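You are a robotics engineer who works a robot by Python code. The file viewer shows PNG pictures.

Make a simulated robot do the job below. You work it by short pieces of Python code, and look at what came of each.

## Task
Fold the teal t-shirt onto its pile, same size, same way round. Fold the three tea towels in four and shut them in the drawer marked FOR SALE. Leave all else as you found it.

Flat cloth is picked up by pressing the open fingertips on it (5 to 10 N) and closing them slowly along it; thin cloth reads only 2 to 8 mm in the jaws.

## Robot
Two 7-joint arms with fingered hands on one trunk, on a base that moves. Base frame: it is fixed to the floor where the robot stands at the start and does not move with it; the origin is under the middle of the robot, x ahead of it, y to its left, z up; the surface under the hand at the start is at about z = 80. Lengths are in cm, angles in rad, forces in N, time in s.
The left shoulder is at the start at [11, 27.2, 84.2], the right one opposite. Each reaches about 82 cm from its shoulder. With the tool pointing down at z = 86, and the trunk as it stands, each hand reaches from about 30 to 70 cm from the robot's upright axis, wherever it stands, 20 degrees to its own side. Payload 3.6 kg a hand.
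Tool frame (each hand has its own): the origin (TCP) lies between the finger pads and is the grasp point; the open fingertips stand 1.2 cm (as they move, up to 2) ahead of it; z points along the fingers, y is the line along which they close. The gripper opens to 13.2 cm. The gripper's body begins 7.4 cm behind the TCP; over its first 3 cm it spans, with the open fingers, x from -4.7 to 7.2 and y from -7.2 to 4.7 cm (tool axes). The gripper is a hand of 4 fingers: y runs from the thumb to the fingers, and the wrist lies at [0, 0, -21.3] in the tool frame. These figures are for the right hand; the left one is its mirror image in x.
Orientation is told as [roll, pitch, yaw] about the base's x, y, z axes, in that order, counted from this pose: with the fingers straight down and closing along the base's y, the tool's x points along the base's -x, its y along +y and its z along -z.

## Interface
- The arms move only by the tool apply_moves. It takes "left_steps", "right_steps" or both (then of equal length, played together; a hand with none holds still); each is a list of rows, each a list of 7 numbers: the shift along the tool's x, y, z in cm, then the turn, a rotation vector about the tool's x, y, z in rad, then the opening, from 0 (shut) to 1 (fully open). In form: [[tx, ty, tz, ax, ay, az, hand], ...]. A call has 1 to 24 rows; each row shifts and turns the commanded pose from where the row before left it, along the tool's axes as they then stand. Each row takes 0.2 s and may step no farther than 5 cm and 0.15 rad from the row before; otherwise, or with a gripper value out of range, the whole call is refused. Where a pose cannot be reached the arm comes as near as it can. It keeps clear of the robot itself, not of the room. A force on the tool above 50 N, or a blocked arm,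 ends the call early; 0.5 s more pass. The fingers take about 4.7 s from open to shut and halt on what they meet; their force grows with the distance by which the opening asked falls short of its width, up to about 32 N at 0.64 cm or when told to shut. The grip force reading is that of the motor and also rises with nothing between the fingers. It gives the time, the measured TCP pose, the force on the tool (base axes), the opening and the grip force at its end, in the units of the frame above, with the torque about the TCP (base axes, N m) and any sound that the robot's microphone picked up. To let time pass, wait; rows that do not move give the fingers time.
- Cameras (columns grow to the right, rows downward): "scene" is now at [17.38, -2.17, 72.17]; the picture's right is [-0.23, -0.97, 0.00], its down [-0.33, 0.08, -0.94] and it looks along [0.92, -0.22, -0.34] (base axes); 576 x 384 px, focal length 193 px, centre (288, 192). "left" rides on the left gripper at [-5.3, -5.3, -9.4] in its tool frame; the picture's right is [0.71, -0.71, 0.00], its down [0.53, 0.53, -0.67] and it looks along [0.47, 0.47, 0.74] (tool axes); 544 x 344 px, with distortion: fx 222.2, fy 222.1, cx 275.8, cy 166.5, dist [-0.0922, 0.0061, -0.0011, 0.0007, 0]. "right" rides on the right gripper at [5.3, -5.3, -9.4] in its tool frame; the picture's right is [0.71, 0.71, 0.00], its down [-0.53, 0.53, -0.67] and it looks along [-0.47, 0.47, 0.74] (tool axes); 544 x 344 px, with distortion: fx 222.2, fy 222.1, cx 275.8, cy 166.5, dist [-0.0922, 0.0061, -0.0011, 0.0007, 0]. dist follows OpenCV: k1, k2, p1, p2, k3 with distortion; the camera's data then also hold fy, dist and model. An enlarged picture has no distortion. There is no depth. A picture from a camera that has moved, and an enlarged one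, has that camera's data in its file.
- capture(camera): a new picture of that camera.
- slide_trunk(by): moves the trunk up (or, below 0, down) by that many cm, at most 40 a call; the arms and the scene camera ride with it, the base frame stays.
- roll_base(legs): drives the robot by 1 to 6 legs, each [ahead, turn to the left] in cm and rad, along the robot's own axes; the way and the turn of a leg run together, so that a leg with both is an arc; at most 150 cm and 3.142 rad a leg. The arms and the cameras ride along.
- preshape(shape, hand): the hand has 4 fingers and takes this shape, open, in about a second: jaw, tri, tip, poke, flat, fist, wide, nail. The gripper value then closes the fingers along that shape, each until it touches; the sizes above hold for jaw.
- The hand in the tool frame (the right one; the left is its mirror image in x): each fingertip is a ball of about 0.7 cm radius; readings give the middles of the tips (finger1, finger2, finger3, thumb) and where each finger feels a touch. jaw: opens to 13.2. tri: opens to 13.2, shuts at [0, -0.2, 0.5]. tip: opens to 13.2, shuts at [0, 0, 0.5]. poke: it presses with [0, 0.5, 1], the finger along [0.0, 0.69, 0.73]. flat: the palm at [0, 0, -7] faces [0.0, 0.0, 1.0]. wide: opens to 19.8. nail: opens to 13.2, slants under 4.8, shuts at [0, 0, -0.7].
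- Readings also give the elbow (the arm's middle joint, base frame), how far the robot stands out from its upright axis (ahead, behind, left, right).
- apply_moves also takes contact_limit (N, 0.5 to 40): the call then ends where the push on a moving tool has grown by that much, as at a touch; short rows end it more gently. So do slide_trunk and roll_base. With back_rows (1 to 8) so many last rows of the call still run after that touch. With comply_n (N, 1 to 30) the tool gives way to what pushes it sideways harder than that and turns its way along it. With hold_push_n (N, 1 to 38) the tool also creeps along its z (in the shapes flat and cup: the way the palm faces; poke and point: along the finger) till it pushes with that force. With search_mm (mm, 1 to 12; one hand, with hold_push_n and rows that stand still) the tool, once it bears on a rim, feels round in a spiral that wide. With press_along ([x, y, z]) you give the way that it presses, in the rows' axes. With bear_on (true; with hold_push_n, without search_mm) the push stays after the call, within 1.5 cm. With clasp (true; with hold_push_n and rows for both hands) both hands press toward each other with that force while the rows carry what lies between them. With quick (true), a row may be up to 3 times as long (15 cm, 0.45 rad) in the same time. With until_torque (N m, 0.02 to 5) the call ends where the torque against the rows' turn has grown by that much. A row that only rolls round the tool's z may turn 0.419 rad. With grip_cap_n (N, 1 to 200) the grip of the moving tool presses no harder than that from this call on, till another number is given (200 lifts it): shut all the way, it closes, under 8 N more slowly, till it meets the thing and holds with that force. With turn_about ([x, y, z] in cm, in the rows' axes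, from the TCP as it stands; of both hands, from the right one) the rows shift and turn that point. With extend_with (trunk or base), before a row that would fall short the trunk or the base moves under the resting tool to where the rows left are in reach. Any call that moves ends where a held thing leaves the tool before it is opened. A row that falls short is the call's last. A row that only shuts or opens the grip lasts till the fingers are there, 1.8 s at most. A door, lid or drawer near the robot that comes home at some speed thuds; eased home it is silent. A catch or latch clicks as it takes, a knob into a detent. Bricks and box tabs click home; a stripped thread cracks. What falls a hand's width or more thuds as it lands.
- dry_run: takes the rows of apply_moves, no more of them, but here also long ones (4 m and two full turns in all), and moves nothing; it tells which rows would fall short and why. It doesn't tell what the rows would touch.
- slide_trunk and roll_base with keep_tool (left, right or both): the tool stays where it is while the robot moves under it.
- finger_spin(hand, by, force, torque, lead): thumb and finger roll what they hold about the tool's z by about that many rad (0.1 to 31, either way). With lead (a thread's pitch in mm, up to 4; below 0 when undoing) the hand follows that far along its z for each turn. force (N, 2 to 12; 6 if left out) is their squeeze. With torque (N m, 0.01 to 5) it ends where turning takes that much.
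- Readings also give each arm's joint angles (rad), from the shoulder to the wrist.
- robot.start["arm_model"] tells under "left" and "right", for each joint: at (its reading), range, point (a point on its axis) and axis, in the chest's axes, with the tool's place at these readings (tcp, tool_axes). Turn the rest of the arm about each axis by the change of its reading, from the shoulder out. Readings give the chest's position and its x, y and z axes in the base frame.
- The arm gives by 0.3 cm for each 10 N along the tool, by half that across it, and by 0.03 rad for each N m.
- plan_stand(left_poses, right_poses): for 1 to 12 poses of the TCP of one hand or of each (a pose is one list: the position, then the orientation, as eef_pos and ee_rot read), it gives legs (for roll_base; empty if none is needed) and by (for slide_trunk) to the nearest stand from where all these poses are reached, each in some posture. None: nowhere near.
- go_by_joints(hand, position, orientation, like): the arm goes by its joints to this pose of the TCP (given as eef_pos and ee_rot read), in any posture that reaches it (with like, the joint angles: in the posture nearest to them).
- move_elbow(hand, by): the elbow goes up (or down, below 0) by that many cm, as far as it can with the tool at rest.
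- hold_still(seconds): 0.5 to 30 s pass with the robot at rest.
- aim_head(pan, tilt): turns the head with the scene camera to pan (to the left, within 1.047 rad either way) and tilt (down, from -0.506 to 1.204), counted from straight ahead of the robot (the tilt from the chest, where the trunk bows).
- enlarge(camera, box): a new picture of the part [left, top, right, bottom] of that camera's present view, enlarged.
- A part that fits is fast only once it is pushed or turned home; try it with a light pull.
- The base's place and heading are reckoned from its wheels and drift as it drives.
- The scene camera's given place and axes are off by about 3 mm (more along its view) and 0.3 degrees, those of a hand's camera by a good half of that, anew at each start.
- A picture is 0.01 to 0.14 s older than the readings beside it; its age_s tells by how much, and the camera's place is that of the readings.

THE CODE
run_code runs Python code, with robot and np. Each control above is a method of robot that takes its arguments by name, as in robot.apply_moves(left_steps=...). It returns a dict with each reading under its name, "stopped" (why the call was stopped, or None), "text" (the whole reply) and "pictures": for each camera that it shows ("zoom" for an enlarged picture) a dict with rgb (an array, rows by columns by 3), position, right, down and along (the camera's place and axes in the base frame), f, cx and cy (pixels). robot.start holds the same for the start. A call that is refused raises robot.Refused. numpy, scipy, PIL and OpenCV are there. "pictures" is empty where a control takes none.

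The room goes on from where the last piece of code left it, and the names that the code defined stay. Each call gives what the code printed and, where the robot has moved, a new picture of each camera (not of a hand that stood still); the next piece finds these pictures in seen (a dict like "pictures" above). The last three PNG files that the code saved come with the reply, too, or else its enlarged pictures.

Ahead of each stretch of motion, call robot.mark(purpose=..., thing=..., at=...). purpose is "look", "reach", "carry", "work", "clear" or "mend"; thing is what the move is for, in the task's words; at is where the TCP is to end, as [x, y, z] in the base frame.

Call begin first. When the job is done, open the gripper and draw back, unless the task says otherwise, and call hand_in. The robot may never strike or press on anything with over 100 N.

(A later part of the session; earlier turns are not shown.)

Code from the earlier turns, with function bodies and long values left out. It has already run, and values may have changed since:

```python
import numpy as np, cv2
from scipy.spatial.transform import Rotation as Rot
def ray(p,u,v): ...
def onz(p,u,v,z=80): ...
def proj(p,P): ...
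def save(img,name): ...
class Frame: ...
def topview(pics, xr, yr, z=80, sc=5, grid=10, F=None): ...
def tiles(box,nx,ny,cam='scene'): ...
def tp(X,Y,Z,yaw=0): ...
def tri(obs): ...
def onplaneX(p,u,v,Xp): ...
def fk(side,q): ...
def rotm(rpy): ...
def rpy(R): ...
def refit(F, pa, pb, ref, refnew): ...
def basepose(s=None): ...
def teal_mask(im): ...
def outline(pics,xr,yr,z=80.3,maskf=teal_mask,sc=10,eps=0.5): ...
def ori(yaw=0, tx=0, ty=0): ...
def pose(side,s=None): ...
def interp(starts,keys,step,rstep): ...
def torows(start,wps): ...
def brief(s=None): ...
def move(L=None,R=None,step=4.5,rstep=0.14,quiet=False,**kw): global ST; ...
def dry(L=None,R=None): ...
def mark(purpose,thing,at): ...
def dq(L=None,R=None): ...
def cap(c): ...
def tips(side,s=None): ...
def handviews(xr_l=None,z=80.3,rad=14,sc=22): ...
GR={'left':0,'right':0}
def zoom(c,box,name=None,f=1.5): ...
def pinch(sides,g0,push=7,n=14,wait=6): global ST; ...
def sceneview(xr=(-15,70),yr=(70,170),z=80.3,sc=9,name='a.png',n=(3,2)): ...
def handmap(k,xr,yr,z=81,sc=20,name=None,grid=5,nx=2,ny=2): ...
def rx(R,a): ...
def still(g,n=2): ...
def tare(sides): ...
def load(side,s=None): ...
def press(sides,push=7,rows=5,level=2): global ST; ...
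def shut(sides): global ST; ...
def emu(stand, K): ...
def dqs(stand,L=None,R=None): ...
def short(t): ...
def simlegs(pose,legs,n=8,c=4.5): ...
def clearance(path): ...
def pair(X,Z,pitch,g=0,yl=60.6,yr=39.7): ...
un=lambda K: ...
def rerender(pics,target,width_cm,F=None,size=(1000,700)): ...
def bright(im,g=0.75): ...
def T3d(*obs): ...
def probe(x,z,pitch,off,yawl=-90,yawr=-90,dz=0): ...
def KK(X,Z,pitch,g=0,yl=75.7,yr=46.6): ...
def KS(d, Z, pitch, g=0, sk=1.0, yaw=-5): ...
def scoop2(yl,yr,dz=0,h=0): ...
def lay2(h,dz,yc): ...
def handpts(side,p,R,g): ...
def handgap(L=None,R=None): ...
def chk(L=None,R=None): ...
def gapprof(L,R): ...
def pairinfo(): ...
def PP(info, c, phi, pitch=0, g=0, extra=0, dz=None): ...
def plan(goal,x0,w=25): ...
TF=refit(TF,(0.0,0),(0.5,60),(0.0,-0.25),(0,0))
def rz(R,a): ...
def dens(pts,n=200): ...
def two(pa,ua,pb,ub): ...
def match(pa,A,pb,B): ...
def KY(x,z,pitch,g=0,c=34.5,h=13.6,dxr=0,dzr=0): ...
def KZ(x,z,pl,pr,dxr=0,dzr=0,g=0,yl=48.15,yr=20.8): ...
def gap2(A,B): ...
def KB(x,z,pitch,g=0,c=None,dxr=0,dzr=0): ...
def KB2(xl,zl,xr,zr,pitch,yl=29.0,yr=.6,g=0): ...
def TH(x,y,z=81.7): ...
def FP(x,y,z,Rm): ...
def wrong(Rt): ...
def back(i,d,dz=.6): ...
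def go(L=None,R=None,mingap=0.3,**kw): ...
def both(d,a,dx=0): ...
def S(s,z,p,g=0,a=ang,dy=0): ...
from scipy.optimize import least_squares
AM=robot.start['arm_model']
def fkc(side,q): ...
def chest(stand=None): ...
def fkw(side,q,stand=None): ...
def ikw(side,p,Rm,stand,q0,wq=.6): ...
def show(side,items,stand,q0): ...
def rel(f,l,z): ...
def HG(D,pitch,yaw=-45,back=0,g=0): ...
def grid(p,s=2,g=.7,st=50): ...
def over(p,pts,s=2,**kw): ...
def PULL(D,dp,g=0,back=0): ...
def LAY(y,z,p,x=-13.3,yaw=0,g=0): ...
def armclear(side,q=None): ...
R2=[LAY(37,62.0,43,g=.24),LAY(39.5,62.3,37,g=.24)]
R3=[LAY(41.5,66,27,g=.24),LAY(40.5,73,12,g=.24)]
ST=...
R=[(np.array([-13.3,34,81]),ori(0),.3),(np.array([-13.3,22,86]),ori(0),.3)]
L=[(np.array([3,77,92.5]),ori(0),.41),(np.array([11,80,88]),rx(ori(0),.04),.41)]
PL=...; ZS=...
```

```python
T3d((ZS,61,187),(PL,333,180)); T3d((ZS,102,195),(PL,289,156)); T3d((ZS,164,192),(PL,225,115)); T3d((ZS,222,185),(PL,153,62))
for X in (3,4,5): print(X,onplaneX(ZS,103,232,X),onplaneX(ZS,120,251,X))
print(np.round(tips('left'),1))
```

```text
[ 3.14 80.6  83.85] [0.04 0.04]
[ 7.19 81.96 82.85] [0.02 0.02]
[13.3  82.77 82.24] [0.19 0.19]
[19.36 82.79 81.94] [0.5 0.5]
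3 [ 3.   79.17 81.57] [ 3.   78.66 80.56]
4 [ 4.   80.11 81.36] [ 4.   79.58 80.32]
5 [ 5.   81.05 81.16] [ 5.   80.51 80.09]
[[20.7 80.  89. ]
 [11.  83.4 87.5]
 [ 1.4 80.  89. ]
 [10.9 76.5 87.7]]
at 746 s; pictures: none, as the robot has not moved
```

```python
RB=rx(ori(6),.04)
L=[(np.array([11.5,80.65,85]),RB,.38),(np.array([11.5,80.7,82.3]),RB,.38)]
if go(L,None,step=1.3):
    tare(['left']); press(['left'],push=6,rows=5); brief(); print(np.round(tips('left'),2))
    ZS=robot.enlarge(camera='scene',box=[70,45,190,125])['pictures']['zoom']; save(grid(ZS),'b.png')
    save(grid(cap('left')),'a.png')
```

```text
reach OK | hand gap (50.7, 0.0)
L [11.5  80.57 82.27] z [ 0.01 -0.04 -1.  ] y [-0.1   0.99 -0.04] F [-0.02  0.14  0.2 ] w 4.94 gf 0.0 q [ 1.43  0.89 -1.07  0.87  1.51 -1.62  1.94]
R [-13.26  21.95  85.92] z [-0.  0. -1.] y [-0.  1.  0.] F [ 1.08  0.45 -0.1 ] w 4.03 gf 0.0 q [ 1.62  1.19 -1.29  2.2   1.76 -1.49 -0.22]
base [-50.9  43.2  -0. ] chest z 101.16 t 747.9 stopped None
   > left joints allow a turn about the tool's z of: [4.887, -1.047]
 press left f 5.7 y 1.12 x 0.16 h 3.2 z 81.44
L [11.55 80.58 81.44] z [ 0.01 -0.04 -1.  ] y [-0.1   0.99 -0.04] F [0.35 0.98 5.9 ] w 5.05 gf 0.0 q [ 1.42  0.89 -1.07  0.86  1.5  -1.61  1.93]
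R [-13.24  21.93  85.9 ] z [-0.  0. -1.] y [-0.  1.  0.] F [ 0.94  0.43 -0.2 ] w 4.03 gf 0.0 q [ 1.62  1.19 -1.29  2.2   1.76 -1.49 -0.22]
base [-50.9  43.2  -0. ] chest z 101.17 t 749.5 stopped None
   > left_touch: [-, [0.13, 3.1, 1.28], -, -]
   > left joints allow a turn about the tool's z of: [4.887, -1.047]
[[20.92 81.56 82.29]
 [11.19 83.81 80.85]
 [ 2.04 79.63 82.3 ]
 [11.91 77.38 81.07]]
at 749 s; pictures: scene, left, b.png, a.png
```

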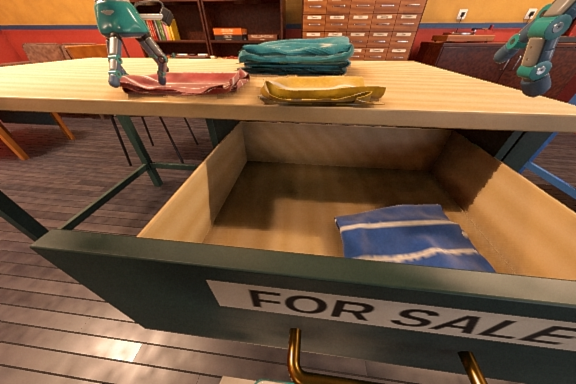

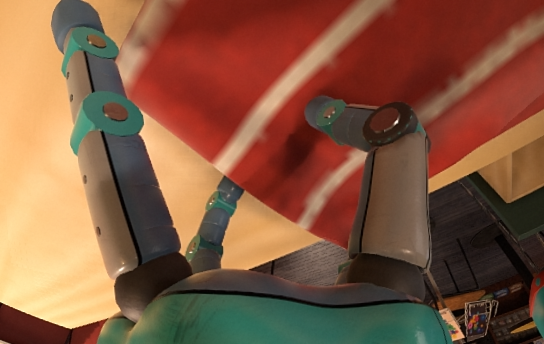

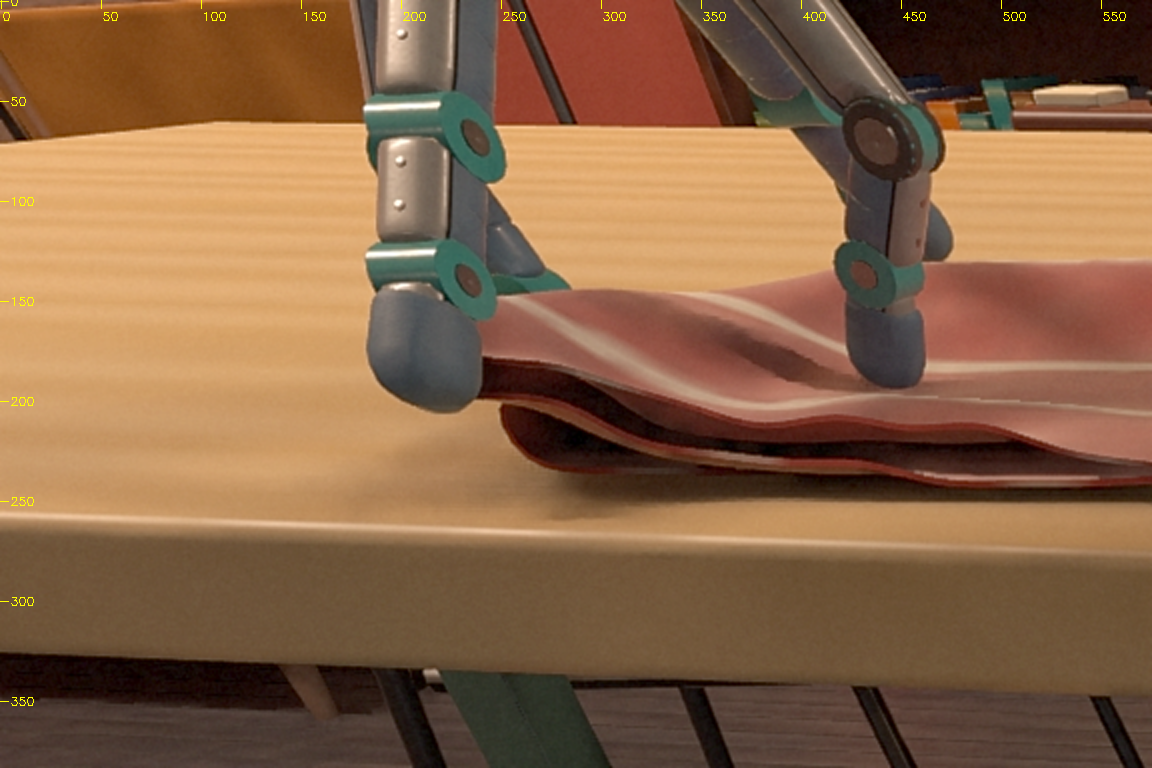

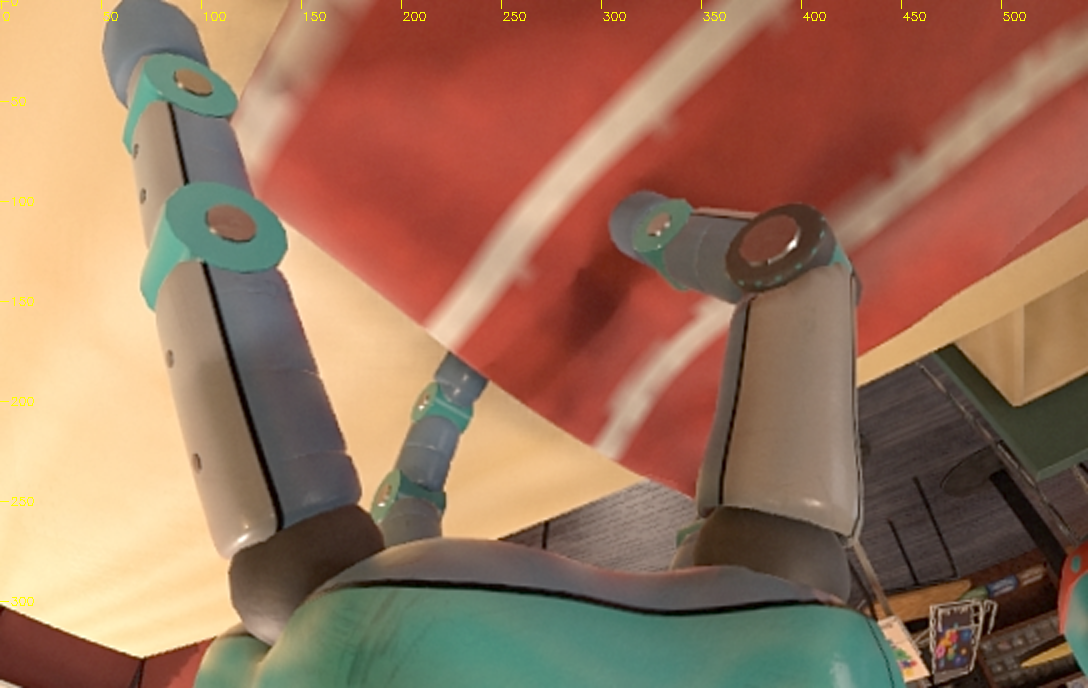

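```python
shut(['left'])
ZS=robot.enlarge(camera='scene',box=[80,45,200,125])['pictures']['zoom']; save(grid(ZS),'b.png')
save(grid(cap('left')),'a.png')
```

```text
L [11.57 80.43 81.42] z [ 0.01 -0.05 -1.  ] y [-0.1   0.99 -0.05] F [ 0.29 -0.96  5.  ] w 0.76 gf 32.0 q [ 1.42  0.89 -1.06  0.86  1.51 -1.61  1.93]
R [-13.23  21.92  85.91] z [-0.  0. -1.] y [-0.  1.  0.] F [ 0.94  0.43 -0.3 ] w 4.03 gf 0.0 q [ 1.62  1.19 -1.29  2.2   1.76 -1.49 -0.22]
base [-50.9  43.2  -0. ] chest z 101.16 t 753.2 stopped None
   > left joints allow a turn about the tool's z of: [4.887, -1.047]
left [[-8.08, 0.0, 0.22], [-0.02, -0.23, 0.39], [8.22, 0.0, 0.1], [-0.07, -1.54, 0.34]]
at 754 s; pictures: scene, left, b.png, a.png
```

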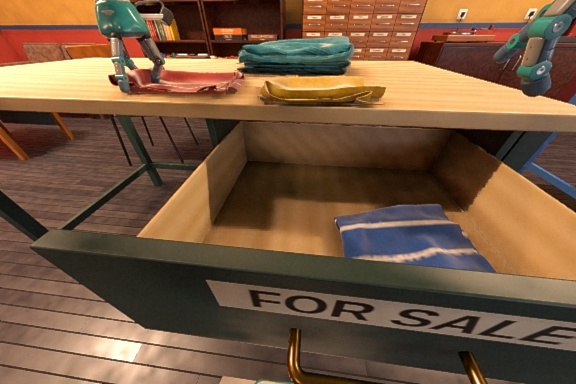

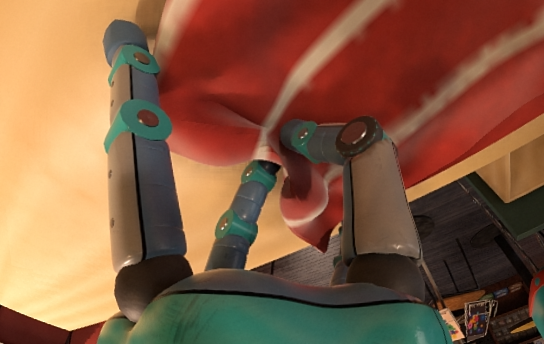

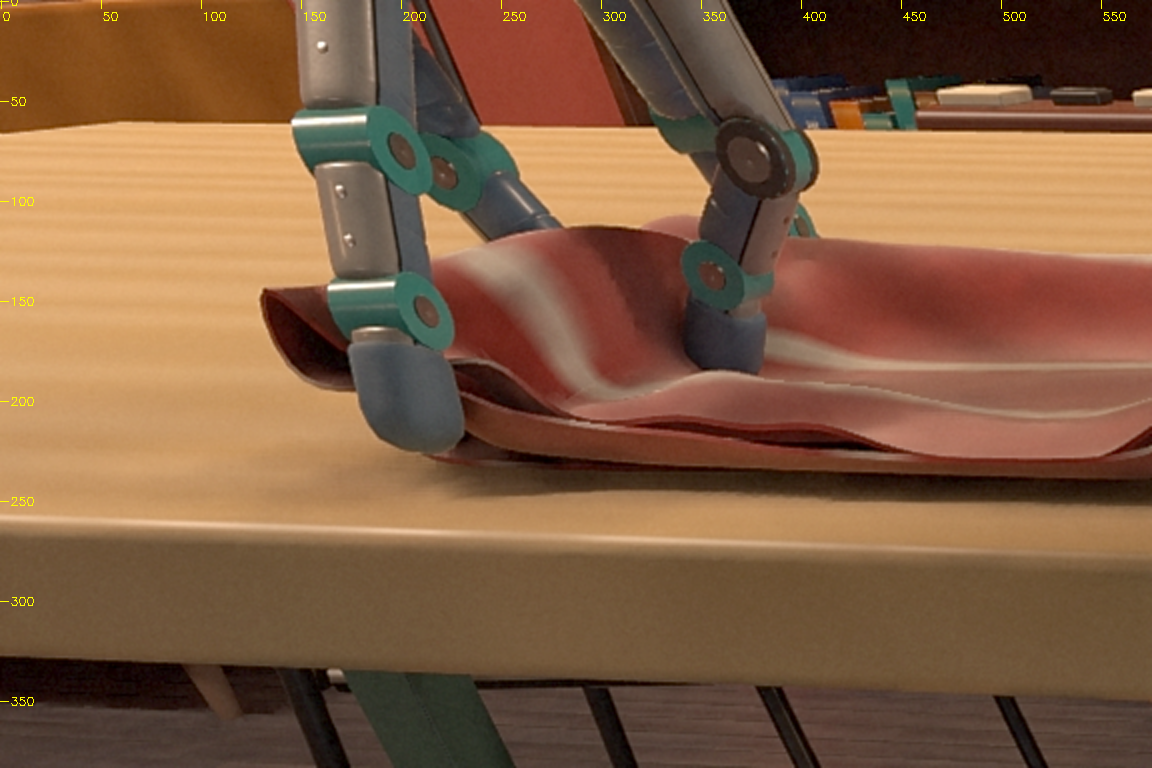

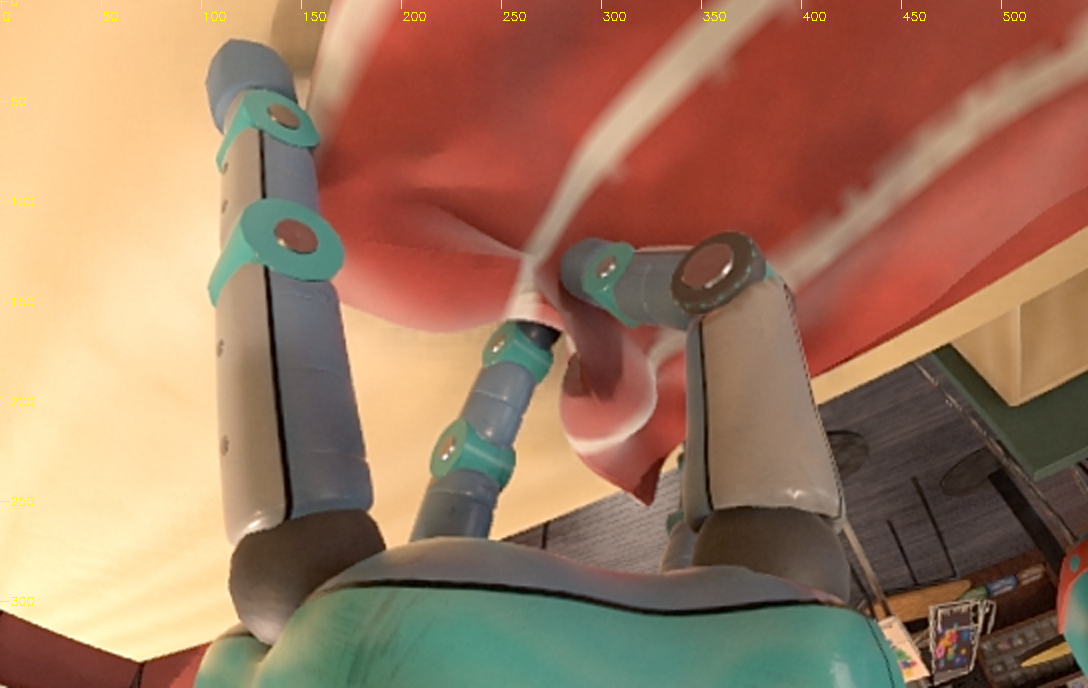

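```python
p1,Rm1=pose('left')
L=[(p1+[0,0,2.5],Rm1,0),(p1+[0,-1,6.5],rx(ori(5),.02),0)]
mark('carry','red tea towel',(-13,56,62))
if go(L,None,step=1.6):
    ZS=robot.enlarge(camera='scene',box=[80,10,260,130])['pictures']['zoom']; save(grid(ZS),'b.png')
    save(grid(cap('left')),'a.png')
```

```text
reach OK | hand gap (52.6, 0.8)
L [11.56 79.62 87.63] z [ 0.   -0.02 -1.  ] y [-0.09  1.   -0.02] F [ 0.26  0.18 -0.1 ] w 0.76 gf 32.2 q [ 1.53  0.88 -1.05  0.85  1.49 -1.73  1.94]
R [-13.2   21.96  85.91] z [-0.  0. -1.] y [-0.  1.  0.] F [ 1.04  0.23 -0.3 ] w 4.03 gf 0.0 q [ 1.62  1.19 -1.29  2.2   1.76 -1.49 -0.22]
base [-50.9  43.2  -0. ] chest z 101.16 t 755.0 stopped None
   > left joints allow a turn about the tool's z of: [4.887, -1.047]
at 755 s; pictures: scene, left, b.png, a.png
```

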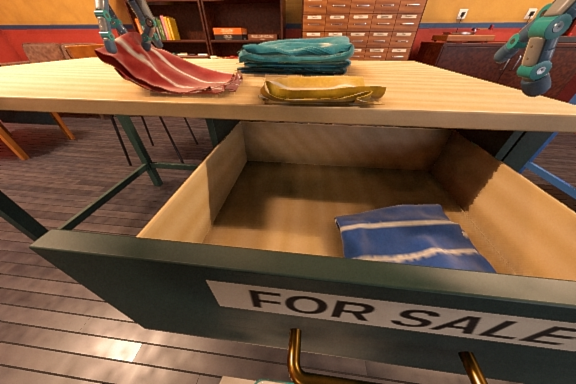

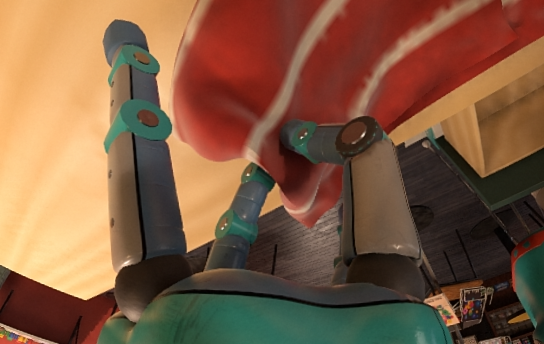

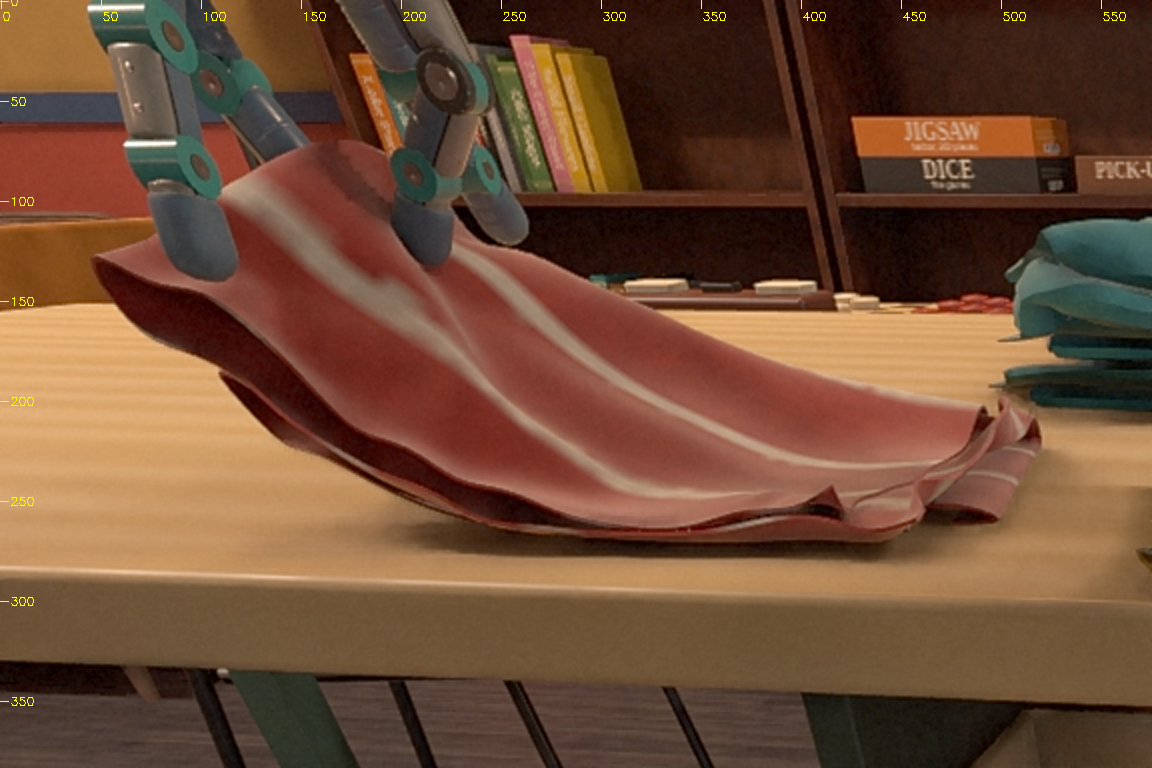

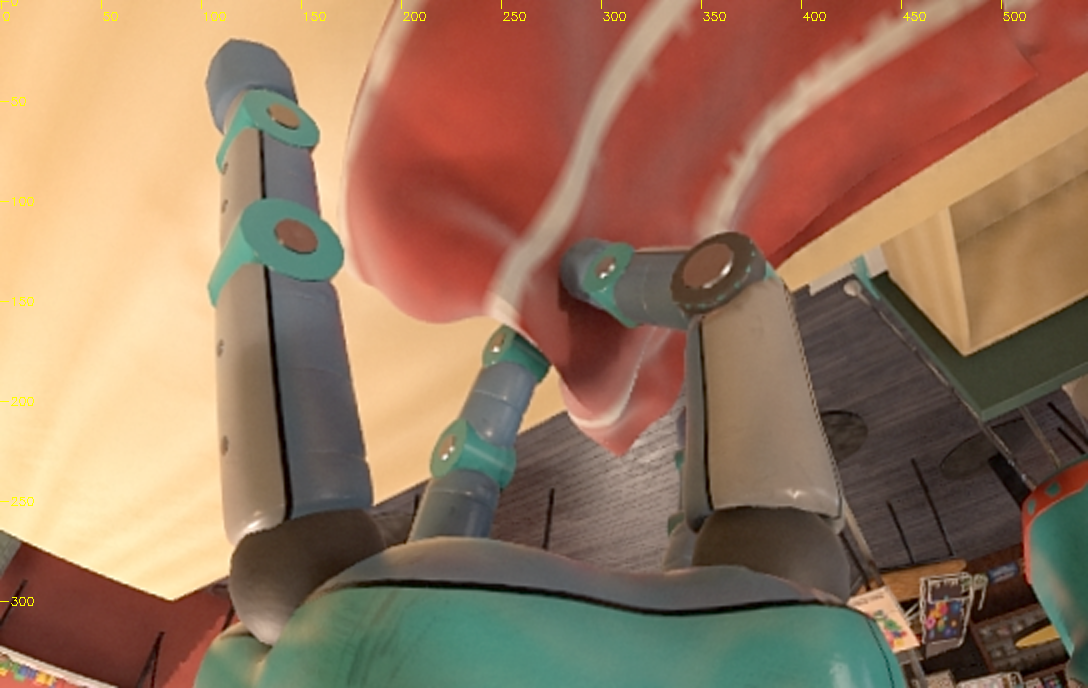

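```python
L=[(np.array([10.3,79.3,92]),ori(4),0),(np.array([8,79,97]),ori(3),0),(np.array([5,77,101]),ori(0),0),(np.array([0,72,103.8]),ori(-3),0),(np.array([-8,61,104]),ori(-5),0),(np.array([-12.5,52,101.5]),ori(-5),0),(np.array([-13.3,46,95]),ori(-5),0),(np.array([-13.3,43.5,86]),ori(-5),0)]
if go(L,None,step=2.4):
    ZS=robot.enlarge(camera='scene',box=[170,40,440,290])['pictures']['zoom']; save(grid(ZS),'b.png')
    save(np.vstack([grid(cap('left')),grid(cap('right'))]),'a.png')
```

```text
reach OK | hand gap (8.8, 0.98)
L [-13.28  43.47  85.97] z [-0.01 -0.   -1.  ] y [ 0.09  1.   -0.  ] F [-0.2 -0.1 -0.3] w 0.76 gf 31.8 q [ 2.15  0.55 -1.73  1.81  2.04 -1.13  3.01]
R [-13.19  21.94  85.88] z [-0.  0. -1.] y [-0.  1.  0.] F [ 0.8  -0.09 -0.5 ] w 4.03 gf 0.0 q [ 1.62  1.19 -1.29  2.2   1.76 -1.49 -0.22]
base [-50.9  43.2  -0. ] chest z 101.21 t 762.4 stopped None
   > left joints allow a turn about the tool's z of: [6.109, -0.524]
at 763 s; pictures: scene, left, b.png, a.png
```

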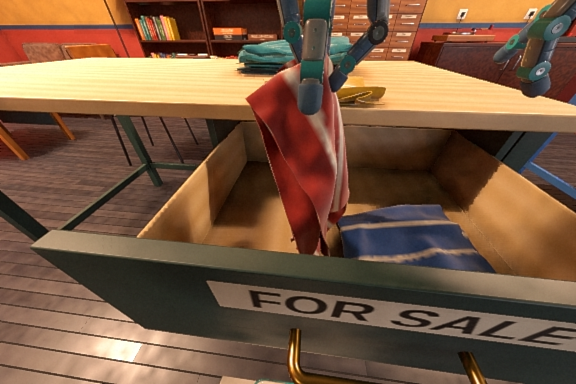

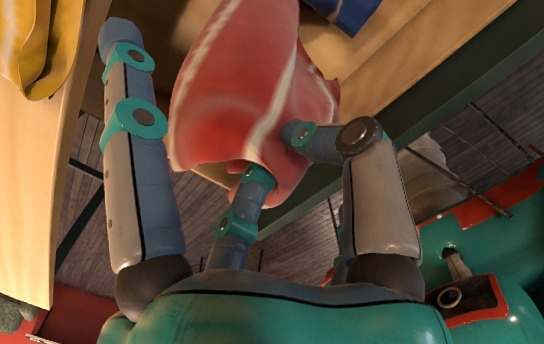

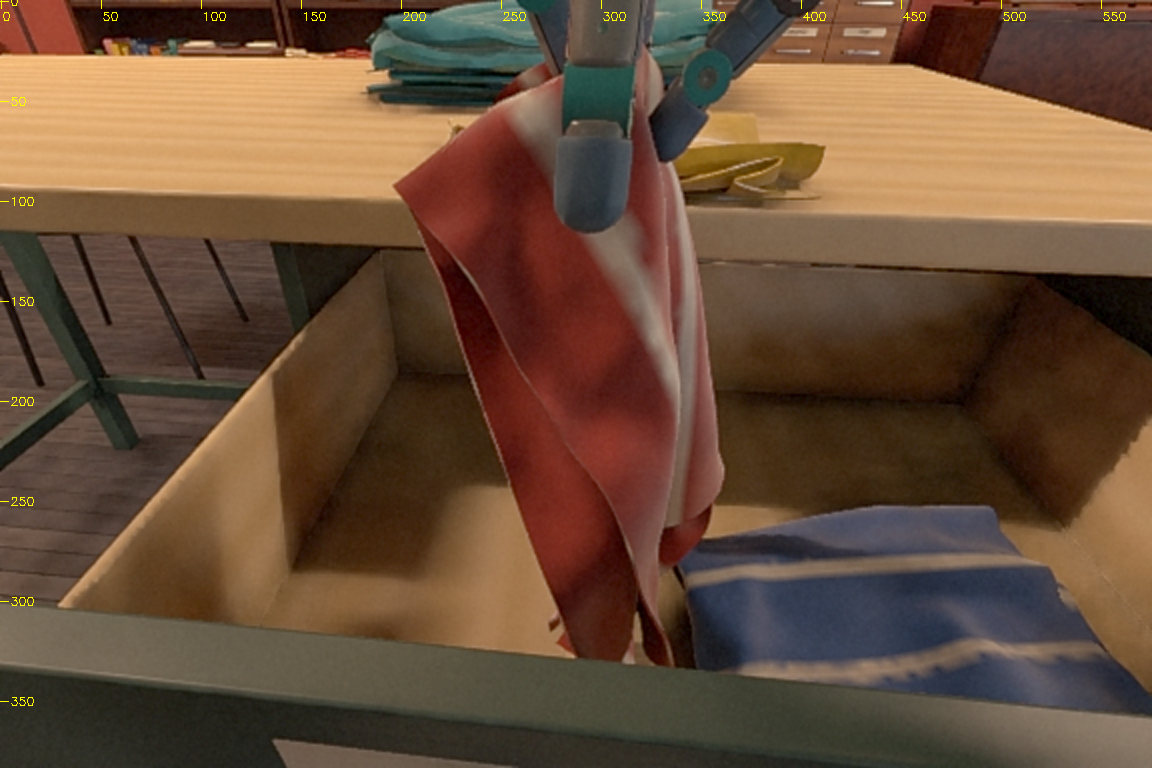

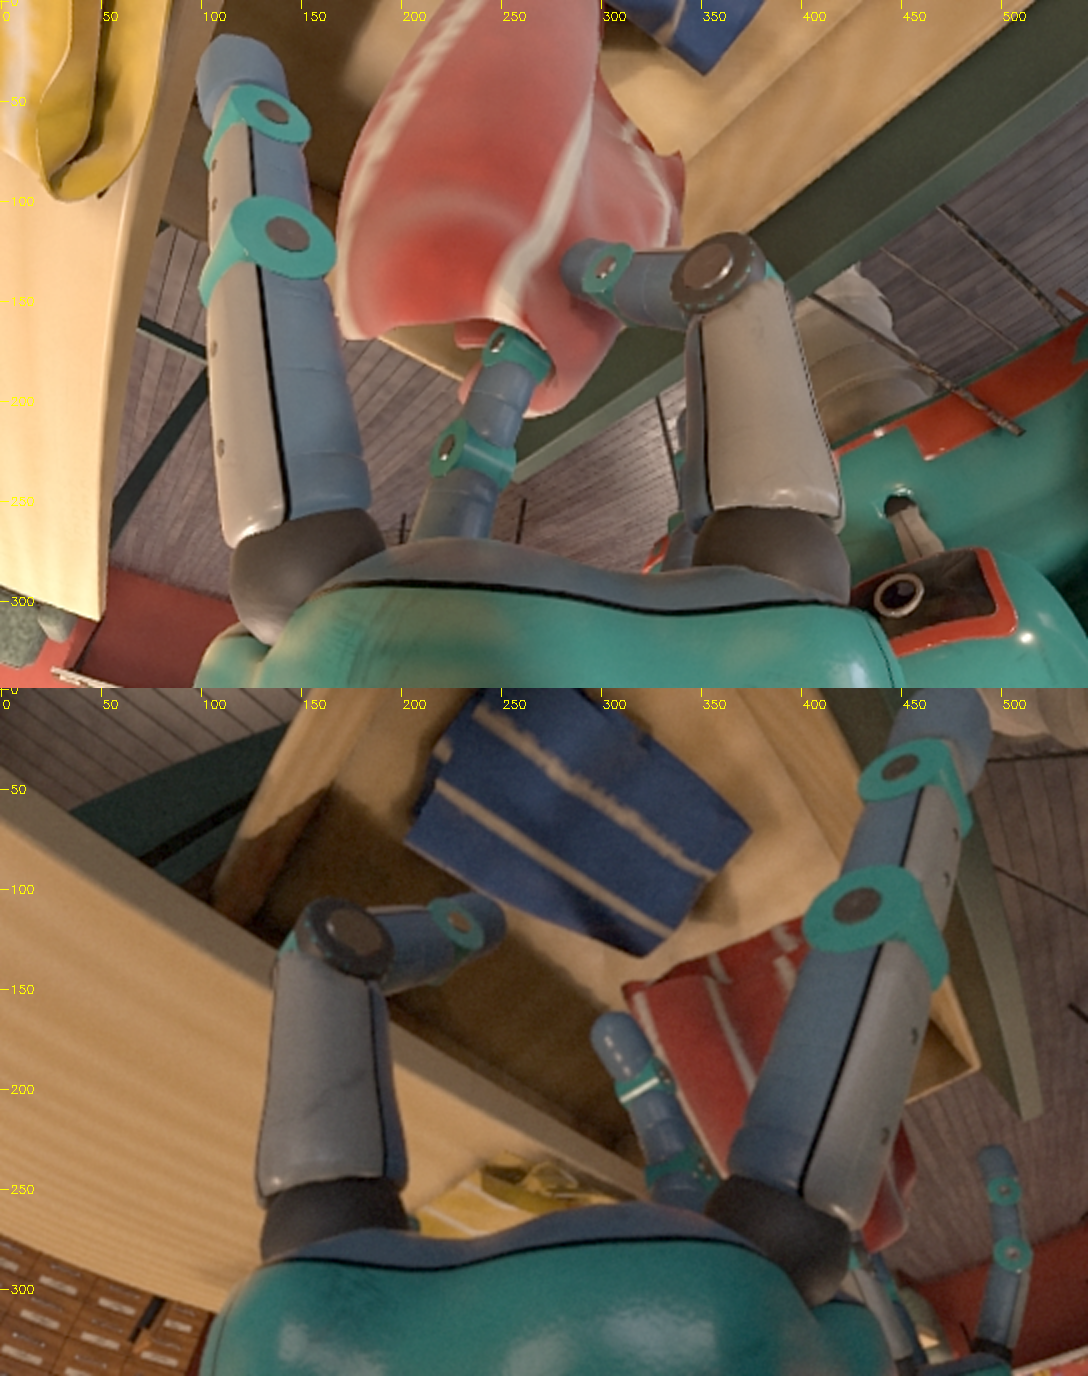

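```python
PR=cap('right'); PL=cap('left')
ZR=robot.enlarge(camera='right',box=[295,95,435,215])['pictures']['zoom']; save(grid(ZR,g=.55),'a.png')
ZS2=robot.enlarge(camera='scene',box=[270,170,390,265])['pictures']['zoom']; save(grid(ZS2,g=.6),'b.png')
print('L cam: box front-left top corner',TF.t(onz(PL,244,232,71.5)))
print('scene left wall rim',TF.t(onz(ZS,30,302,71.5)),TF.t(onz(ZS,137,186,71.5)),'floor',TF.t(onz(ZS,130,312,59.7)),TF.t(onz(ZS,199,187,59.7)))
print('R cam corner',TF.t(onz(PR,489,190,71.5)))
print('blue near-left in L cam',TF.t(onz(PL,353,37,61)),'in R cam',TF.t(onz(PR,375,70,61)))
```

```text
L cam: box front-left top corner [-28.81  71.59  71.5 ]
scene left wall rim [-22.48  62.38  71.5 ] [-5.33 61.69 71.5 ] floor [-14.65  61.71  59.7 ] [14.9 61.2 59.7]
R cam corner [-26.42  62.96  71.5 ]
blue near-left in L cam [-21.04  35.63  61.  ] in R cam [-21.66  35.24  61.  ]
at 765 s; pictures: a.png, b.png
```

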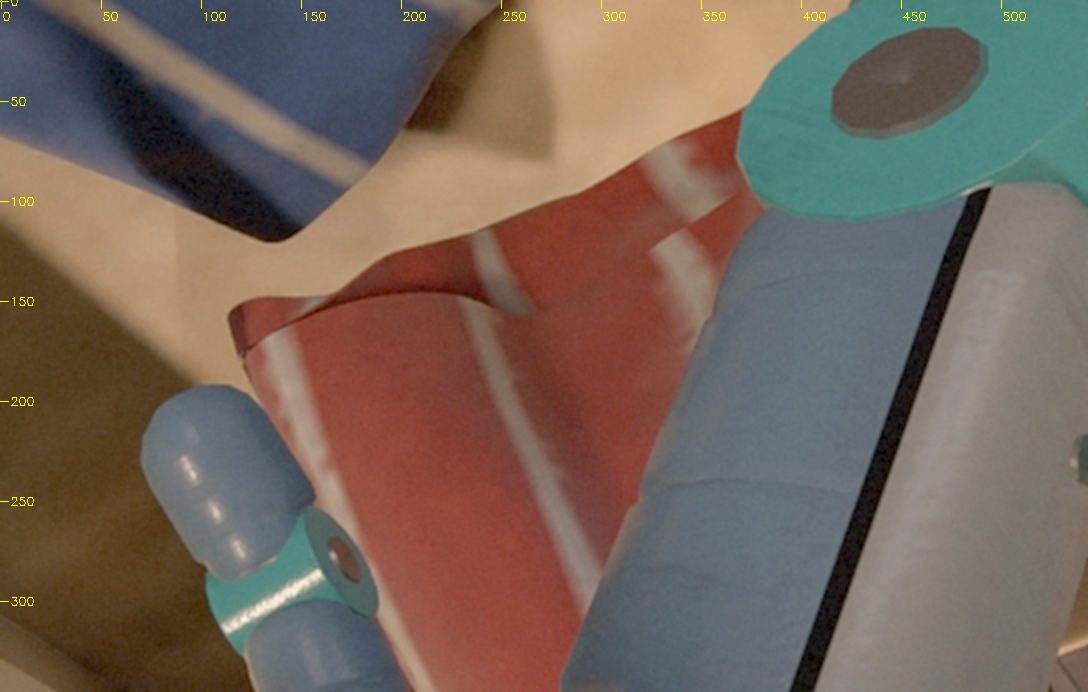

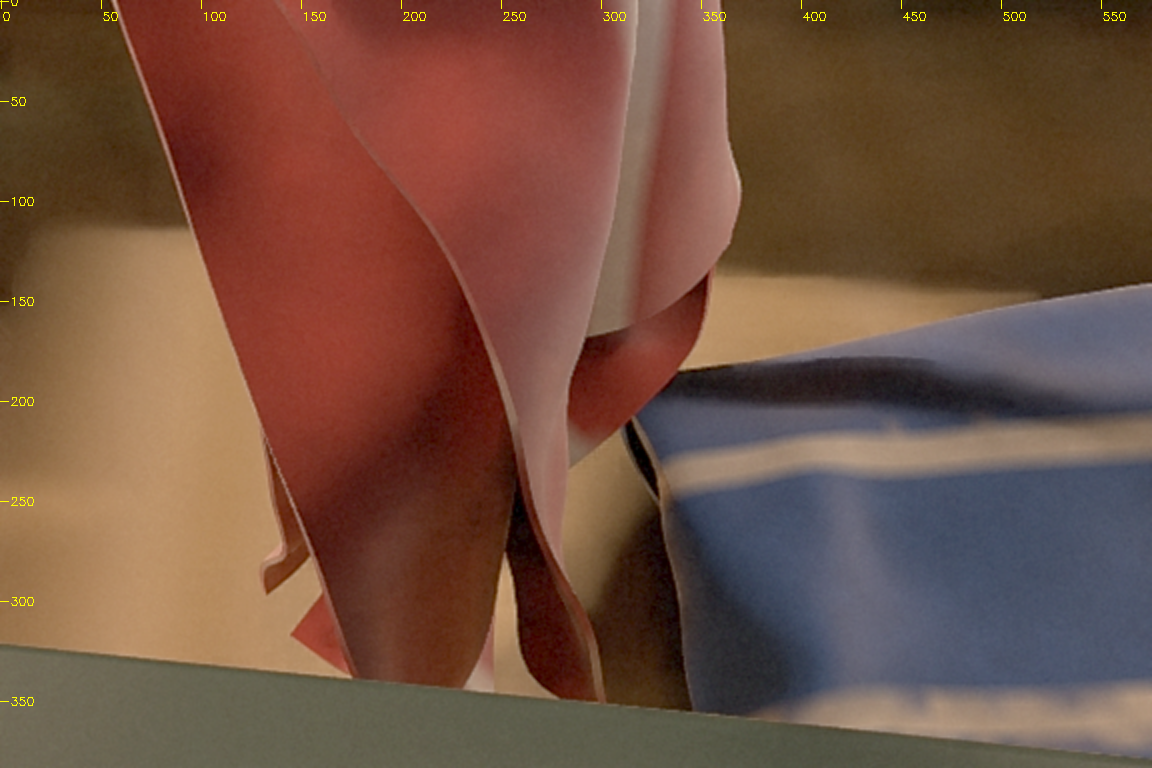

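```python
T3d((ZR,240,116),(ZS2,288,229)); T3d((ZR,232,149),(ZS2,305,166)); T3d((ZR,326,75),(ZS2,238,345))
for X in (-15,-17,-19): print(X,onplaneX(ZS2,146,317,X),onplaneX(ZS2,132,296,X))
def LAYL(y,z,p,x=-13.3,yaw=-5,g=0): return (np.array([x,y,z]),ori(yaw,0,-p),g)
L=[LAYL(38,85.5,18),LAYL(32,84.5,34),LAYL(31,82.5,38),LAYL(35,81,35),LAYL(39,78,30),LAYL(44,73,22),LAYL(49,68,14),LAYL(53,64,6),LAYL(55.5,62.2,0)]
print(chk(L,None))
q=np.array(ST['left_joint angles'])
for k in L:
    q,e=ikw('left',k[0],k[1],None,q); print(np.round(q,2),round(e,2),armclear('left',q))
```

```text
[-14.12  39.38  66.2 ] [0.03 0.03]
[-13.07  39.02  68.64] [0.06 0.06]
[-18.78  41.25  65.18] [0.04 0.04]
-15 [-15.    44.66  60.96] [-15.    45.27  62.34]
-17 [-17.    44.58  63.85] [-17.    45.13  65.09]
-19 [-19.    44.51  66.74] [-19.    44.99  67.84]
reach l:9:joint 3, 7 at its end (1 is :2.2 | hand gap (0.9, 0.29)
False
[ 2.15  0.56 -1.79  1.85  2.03 -0.76  3.  ] 0.0 ({'front': 22.1, 'table': 19.5, 'wallL': 31.0, 'wallR': 38.3}, array([-17.,  70., 118.]), array([-13.,  45., 106.]))
[ 2.14  0.48 -1.87  1.83  2.03 -0.38  3.  ] 0.0 ({'front': 20.3, 'table': 17.9, 'wallL': 31.9, 'wallR': 34.2}, array([-17.,  68., 117.]), array([-13.,  44., 102.]))
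[ 2.13  0.44 -1.95  1.83  2.02 -0.23  3.  ] 0.0 ({'front': 18.5, 'table': 16.2, 'wallL': 30.7, 'wallR': 32.4}, array([-16.,  67., 117.]), array([-13.,  44.,  99.]))
[ 2.14  0.5  -2.01  1.91  1.99 -0.22  2.99] 0.0 ({'front': 17.6, 'table': 15.5, 'wallL': 27.1, 'wallR': 34.7}, array([-16.,  69., 117.]), array([-13.,  47.,  98.]))
[ 2.15  0.51 -2.11  1.95  1.96 -0.21  2.99] 0.0 ({'front': 15.9, 'table': 14.2, 'wallL': 23.0, 'wallR': 36.5}, array([-16.,  70., 117.]), array([-13.,  50.,  96.]))
[ 2.16  0.44 -2.27  1.97  1.92 -0.17  3.  ] 0.0 ({'front': 13.6, 'table': 12.7, 'wallL': 17.3, 'wallR': 38.5}, array([-16.,  68., 117.]), array([-13.,  52.,  93.]))
[ 2.16  0.33 -2.45  1.95  1.93 -0.1   3.  ] 0.0 ({'front': 12.5, 'table': 12.5, 'wallL': 11.7, 'wallR': 41.1}, array([-16.,  65., 115.]), array([-13.,  54.,  89.]))
[ 2.12  0.22 -2.57  1.9   1.96 -0.11  3.  ] 0.1 ({'front': 12.6, 'table': 12.4, 'wallL': 7.8, 'wallR': 43.3}, array([-16.,  62., 113.]), array([-13.,  55.,  85.]))
[ 2.07  0.21 -2.57  1.85  1.93 -0.22  3.  ] 0.54 ({'front': 12.9, 'table': 12.0, 'wallL': 6.1, 'wallR': 44.6}, array([-15.,  63., 111.]), array([-13.,  55.,  84.]))
at 765 s; pictures: scene
```

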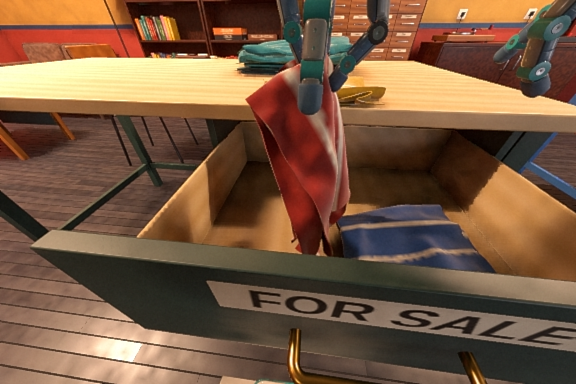

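```python
def nulls(side,p,Rm,stand=None,q7=2.8):
    rg=np.array(AM[side]['range']).copy(); rg[6]=[-5,5]
    for q3 in (-2.3,-2.0,-1.7,-1.4,-1.1,-.8):
        def f(q):
            a,A,_=fkw(side,q,stand); return np.r_[a-p,30*Rot.from_matrix(A.T@Rm).as_rotvec(),30*(q[2]-q3)]
        r=least_squares(f,[1.5,.5,q3,1.8,1.5,-1.2,q7],bounds=(rg[:,0],rg[:,1]))
        print('  ',np.round(r.x,2),round(np.linalg.norm(r.fun[:6]),1),np.round(fkw(side,r.x,stand)[2][3]))
for k in (pose('left'),L[2],L[5],L[-1]):
    print(np.round(k[0],1)); nulls('left',k[0],k[1])
```

```text
[-13.3  43.5  86. ]
   [ 2.63  0.3  -2.3   1.8   2.81 -0.73  2.44] 0.0 [-26.  60. 127.]
   [ 2.38  0.47 -2.    1.8   2.31 -0.91  2.83] 0.0 [-21.  66. 123.]
   [ 2.12  0.55 -1.7   1.81  2.01 -1.16  3.02] 0.0 [-17.  70. 118.]
   [ 1.86  0.54 -1.4   1.81  1.79 -1.43  3.12] 0.0 [-14.  72. 111.]
   [ 1.6   0.45 -1.1   1.8   1.59 -1.73  3.15] 0.0 [-13.  72. 102.]
   [ 1.38  0.31 -0.83  1.8   1.38 -2.01  3.12] 0.9 [-14.  70.  95.]
[-13.3  31.   82.5]
   [ 2.45  0.23 -2.3   1.82  1.22  0.27  4.06] 0.0 [-22.  59. 122.]
   [ 2.18  0.41 -2.    1.83  2.21 -0.17  2.84] 0.0 [-17.  66. 118.]
   [ 1.91  0.5  -1.7   1.83  1.66 -0.48  3.2 ] 0.0 [-14.  71. 111.]
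   [ 1.64  0.49 -1.4   1.83  1.46 -0.78  3.2 ] 0.0 [-13.  73. 103.]
   [ 1.36  0.39 -1.1   1.83  1.3  -1.1   3.12] 0.0 [-14.  73.  94.]
   [ 1.1   0.19 -0.8   1.81  1.09 -1.44  2.98] 0.0 [-18.  69.  86.]
[-13.3  44.   73. ]
   [ 2.18  0.42 -2.3   1.96  2.03 -0.14  2.92] 0.0 [-17.  67. 117.]
   [ 1.92  0.6  -2.    1.97  1.58 -0.48  3.18] 0.0 [-15.  74. 111.]
   [ 1.66  0.68 -1.7   1.98  1.45 -0.77  3.15] 0.0 [-14.  78. 105.]
   [ 1.39  0.67 -1.4   1.98  1.34 -1.05  3.09] 0.0 [-15.  80.  97.]
   [ 1.13  0.58 -1.1   1.97  1.21 -1.34  2.99] 0.0 [-18.  80.  90.]
   [ 0.87  0.39 -0.8   1.96  1.02 -1.65  2.84] 0.0 [-22.  77.  82.]
[-13.3  55.5  62.2]
   [ 1.87  0.45 -2.3   1.88  1.5  -0.55  3.22] 0.0 [-14.  71. 108.]
   [ 1.63  0.62 -2.    1.89  1.36 -0.87  3.16] 0.0 [-14.  77. 103.]
   [ 1.38  0.69 -1.7   1.9   1.24 -1.14  3.07] 0.0 [-16.  81.  96.]
   [ 1.13  0.68 -1.4   1.9   1.11 -1.38  2.96] 0.0 [-19.  83.  90.]
   [ 0.88  0.6  -1.1   1.89  0.95 -1.63  2.81] 0.0 [-23.  83.  84.]
   [ 0.64  0.42 -0.8   1.88  0.71 -1.87  2.59] 0.0 [-28.  80.  77.]
at 765 s; pictures: none, as the robot has not moved
```

```python
L=[LAYL(38,85.8,16,-13.6,-9),LAYL(32.5,85,32,-14,-13),LAYL(31.3,82.8,36,-14,-13),LAYL(35.5,81.6,33,-13.6,-13),LAYL(39.5,79,28,-13,-13),LAYL(44.5,73.8,22,-12,-13)]
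L2=[LAYL(49.5,68.3,14,-10.8,-13),LAYL(53,64.3,7,-9.9,-13),LAYL(55.2,62.2,3,-9.4,-13)]
pr,Rr=pose('right')
R=[(np.array([-13,17,87.]),Rr,.3)]+[(np.array([-13,13,88.]),Rr,.3)]*5
print(chk(L+L2,R+R[-1:]*3))
q=np.array(ST['left_joint angles'])
for k in L+L2:
    q,e=ikw('left',k[0],k[1],None,q); P,r=handpts('left',*k)
    boxes={'front':([-27.8,8,57],[-25.8,65,76.8]),'table':([-.5,0,77],[76,160,80]),'wallL':([-26,61.5,57],[15,62.8,71.6])}
    print(np.round(q,2),round(e,2),{n:round(float((np.linalg.norm(np.maximum(np.maximum(np.array(a)-P,P-np.array(b)),0),axis=1)-r).min()),1) for n,(a,b) in boxes.items()})
```

```text
reach OK | hand gap (9.2, 0.0)
True
[ 2.07  0.56 -1.67  1.84  1.94 -0.9   3.  ] 0.0 {'front': 9.1, 'table': 7.4, 'wallL': 24.0}
[ 2.03  0.52 -1.71  1.86  1.83 -0.56  3.  ] 0.0 {'front': 7.6, 'table': 7.5, 'wallL': 26.8}
[ 2.1   0.46 -1.87  1.85  1.86 -0.33  3.  ] 0.0 {'front': 5.6, 'table': 6.0, 'wallL': 26.1}
[ 2.09  0.54 -1.91  1.92  1.85 -0.35  2.96] 0.0 {'front': 5.0, 'table': 5.0, 'wallL': 22.4}
[ 2.06  0.58 -1.97  1.95  1.84 -0.39  2.92] 0.0 {'front': 4.1, 'table': 3.5, 'wallL': 18.0}
[ 2.01  0.59 -2.09  1.94  1.77 -0.39  2.89] 0.0 {'front': 4.8, 'table': 3.1, 'wallL': 11.7}
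[ 1.94  0.55 -2.19  1.88  1.72 -0.43  2.86] 0.0 {'front': 6.0, 'table': 3.5, 'wallL': 6.1}
[ 1.89  0.5  -2.26  1.8   1.7  -0.48  2.84] 0.0 {'front': 6.9, 'table': 2.6, 'wallL': 2.8}
[ 1.85  0.48 -2.3   1.75  1.69 -0.51  2.82] 0.0 {'front': 7.4, 'table': 3.3, 'wallL': 0.9}
at 765 s; pictures: scene
```

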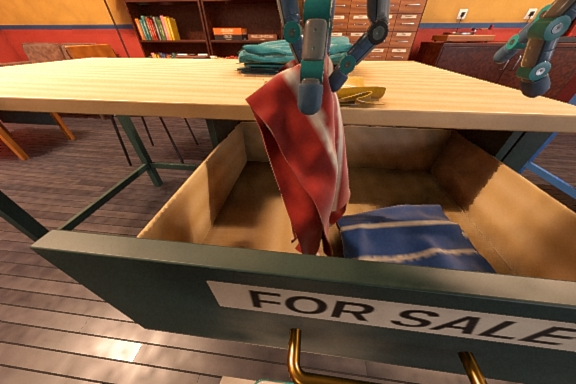

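```python
if go(L,R,step=1.6,rstep=.08):
    ZS=robot.enlarge(camera='scene',box=[200,120,440,280])['pictures']['zoom']; save(grid(ZS),'b.png')
    ZR=robot.enlarge(camera='right',box=[250,60,490,230])['pictures']['zoom']; save(grid(ZR,g=.55),'a.png')
```

```text
reach OK | hand gap (9.2, 0.0)
L [-12.02  44.45  73.92] z [ 0.   -0.38 -0.93] y [ 0.23  0.9  -0.36] F [ 0.14  0.02 -0.1 ] w 0.76 gf 32.3 q [ 2.15  0.5  -2.24  1.95  2.03 -0.23  2.73]
R [-13.01  12.96  87.98] z [-0.  0. -1.] y [-0.  1.  0.] F [ 1.02 -0.13  0.  ] w 4.03 gf 0.1 q [ 1.57  1.48 -1.24  2.2   1.82 -1.52 -0.51]
base [-50.9  43.2  -0. ] chest z 101.08 t 769.4 stopped None
   > left joints allow a turn about the tool's z of: [5.934, -1.047]
   > right joints allow a turn about the tool's z of: [3.491, -2.443]
at 770 s; pictures: scene, right, left, b.png, a.png
```

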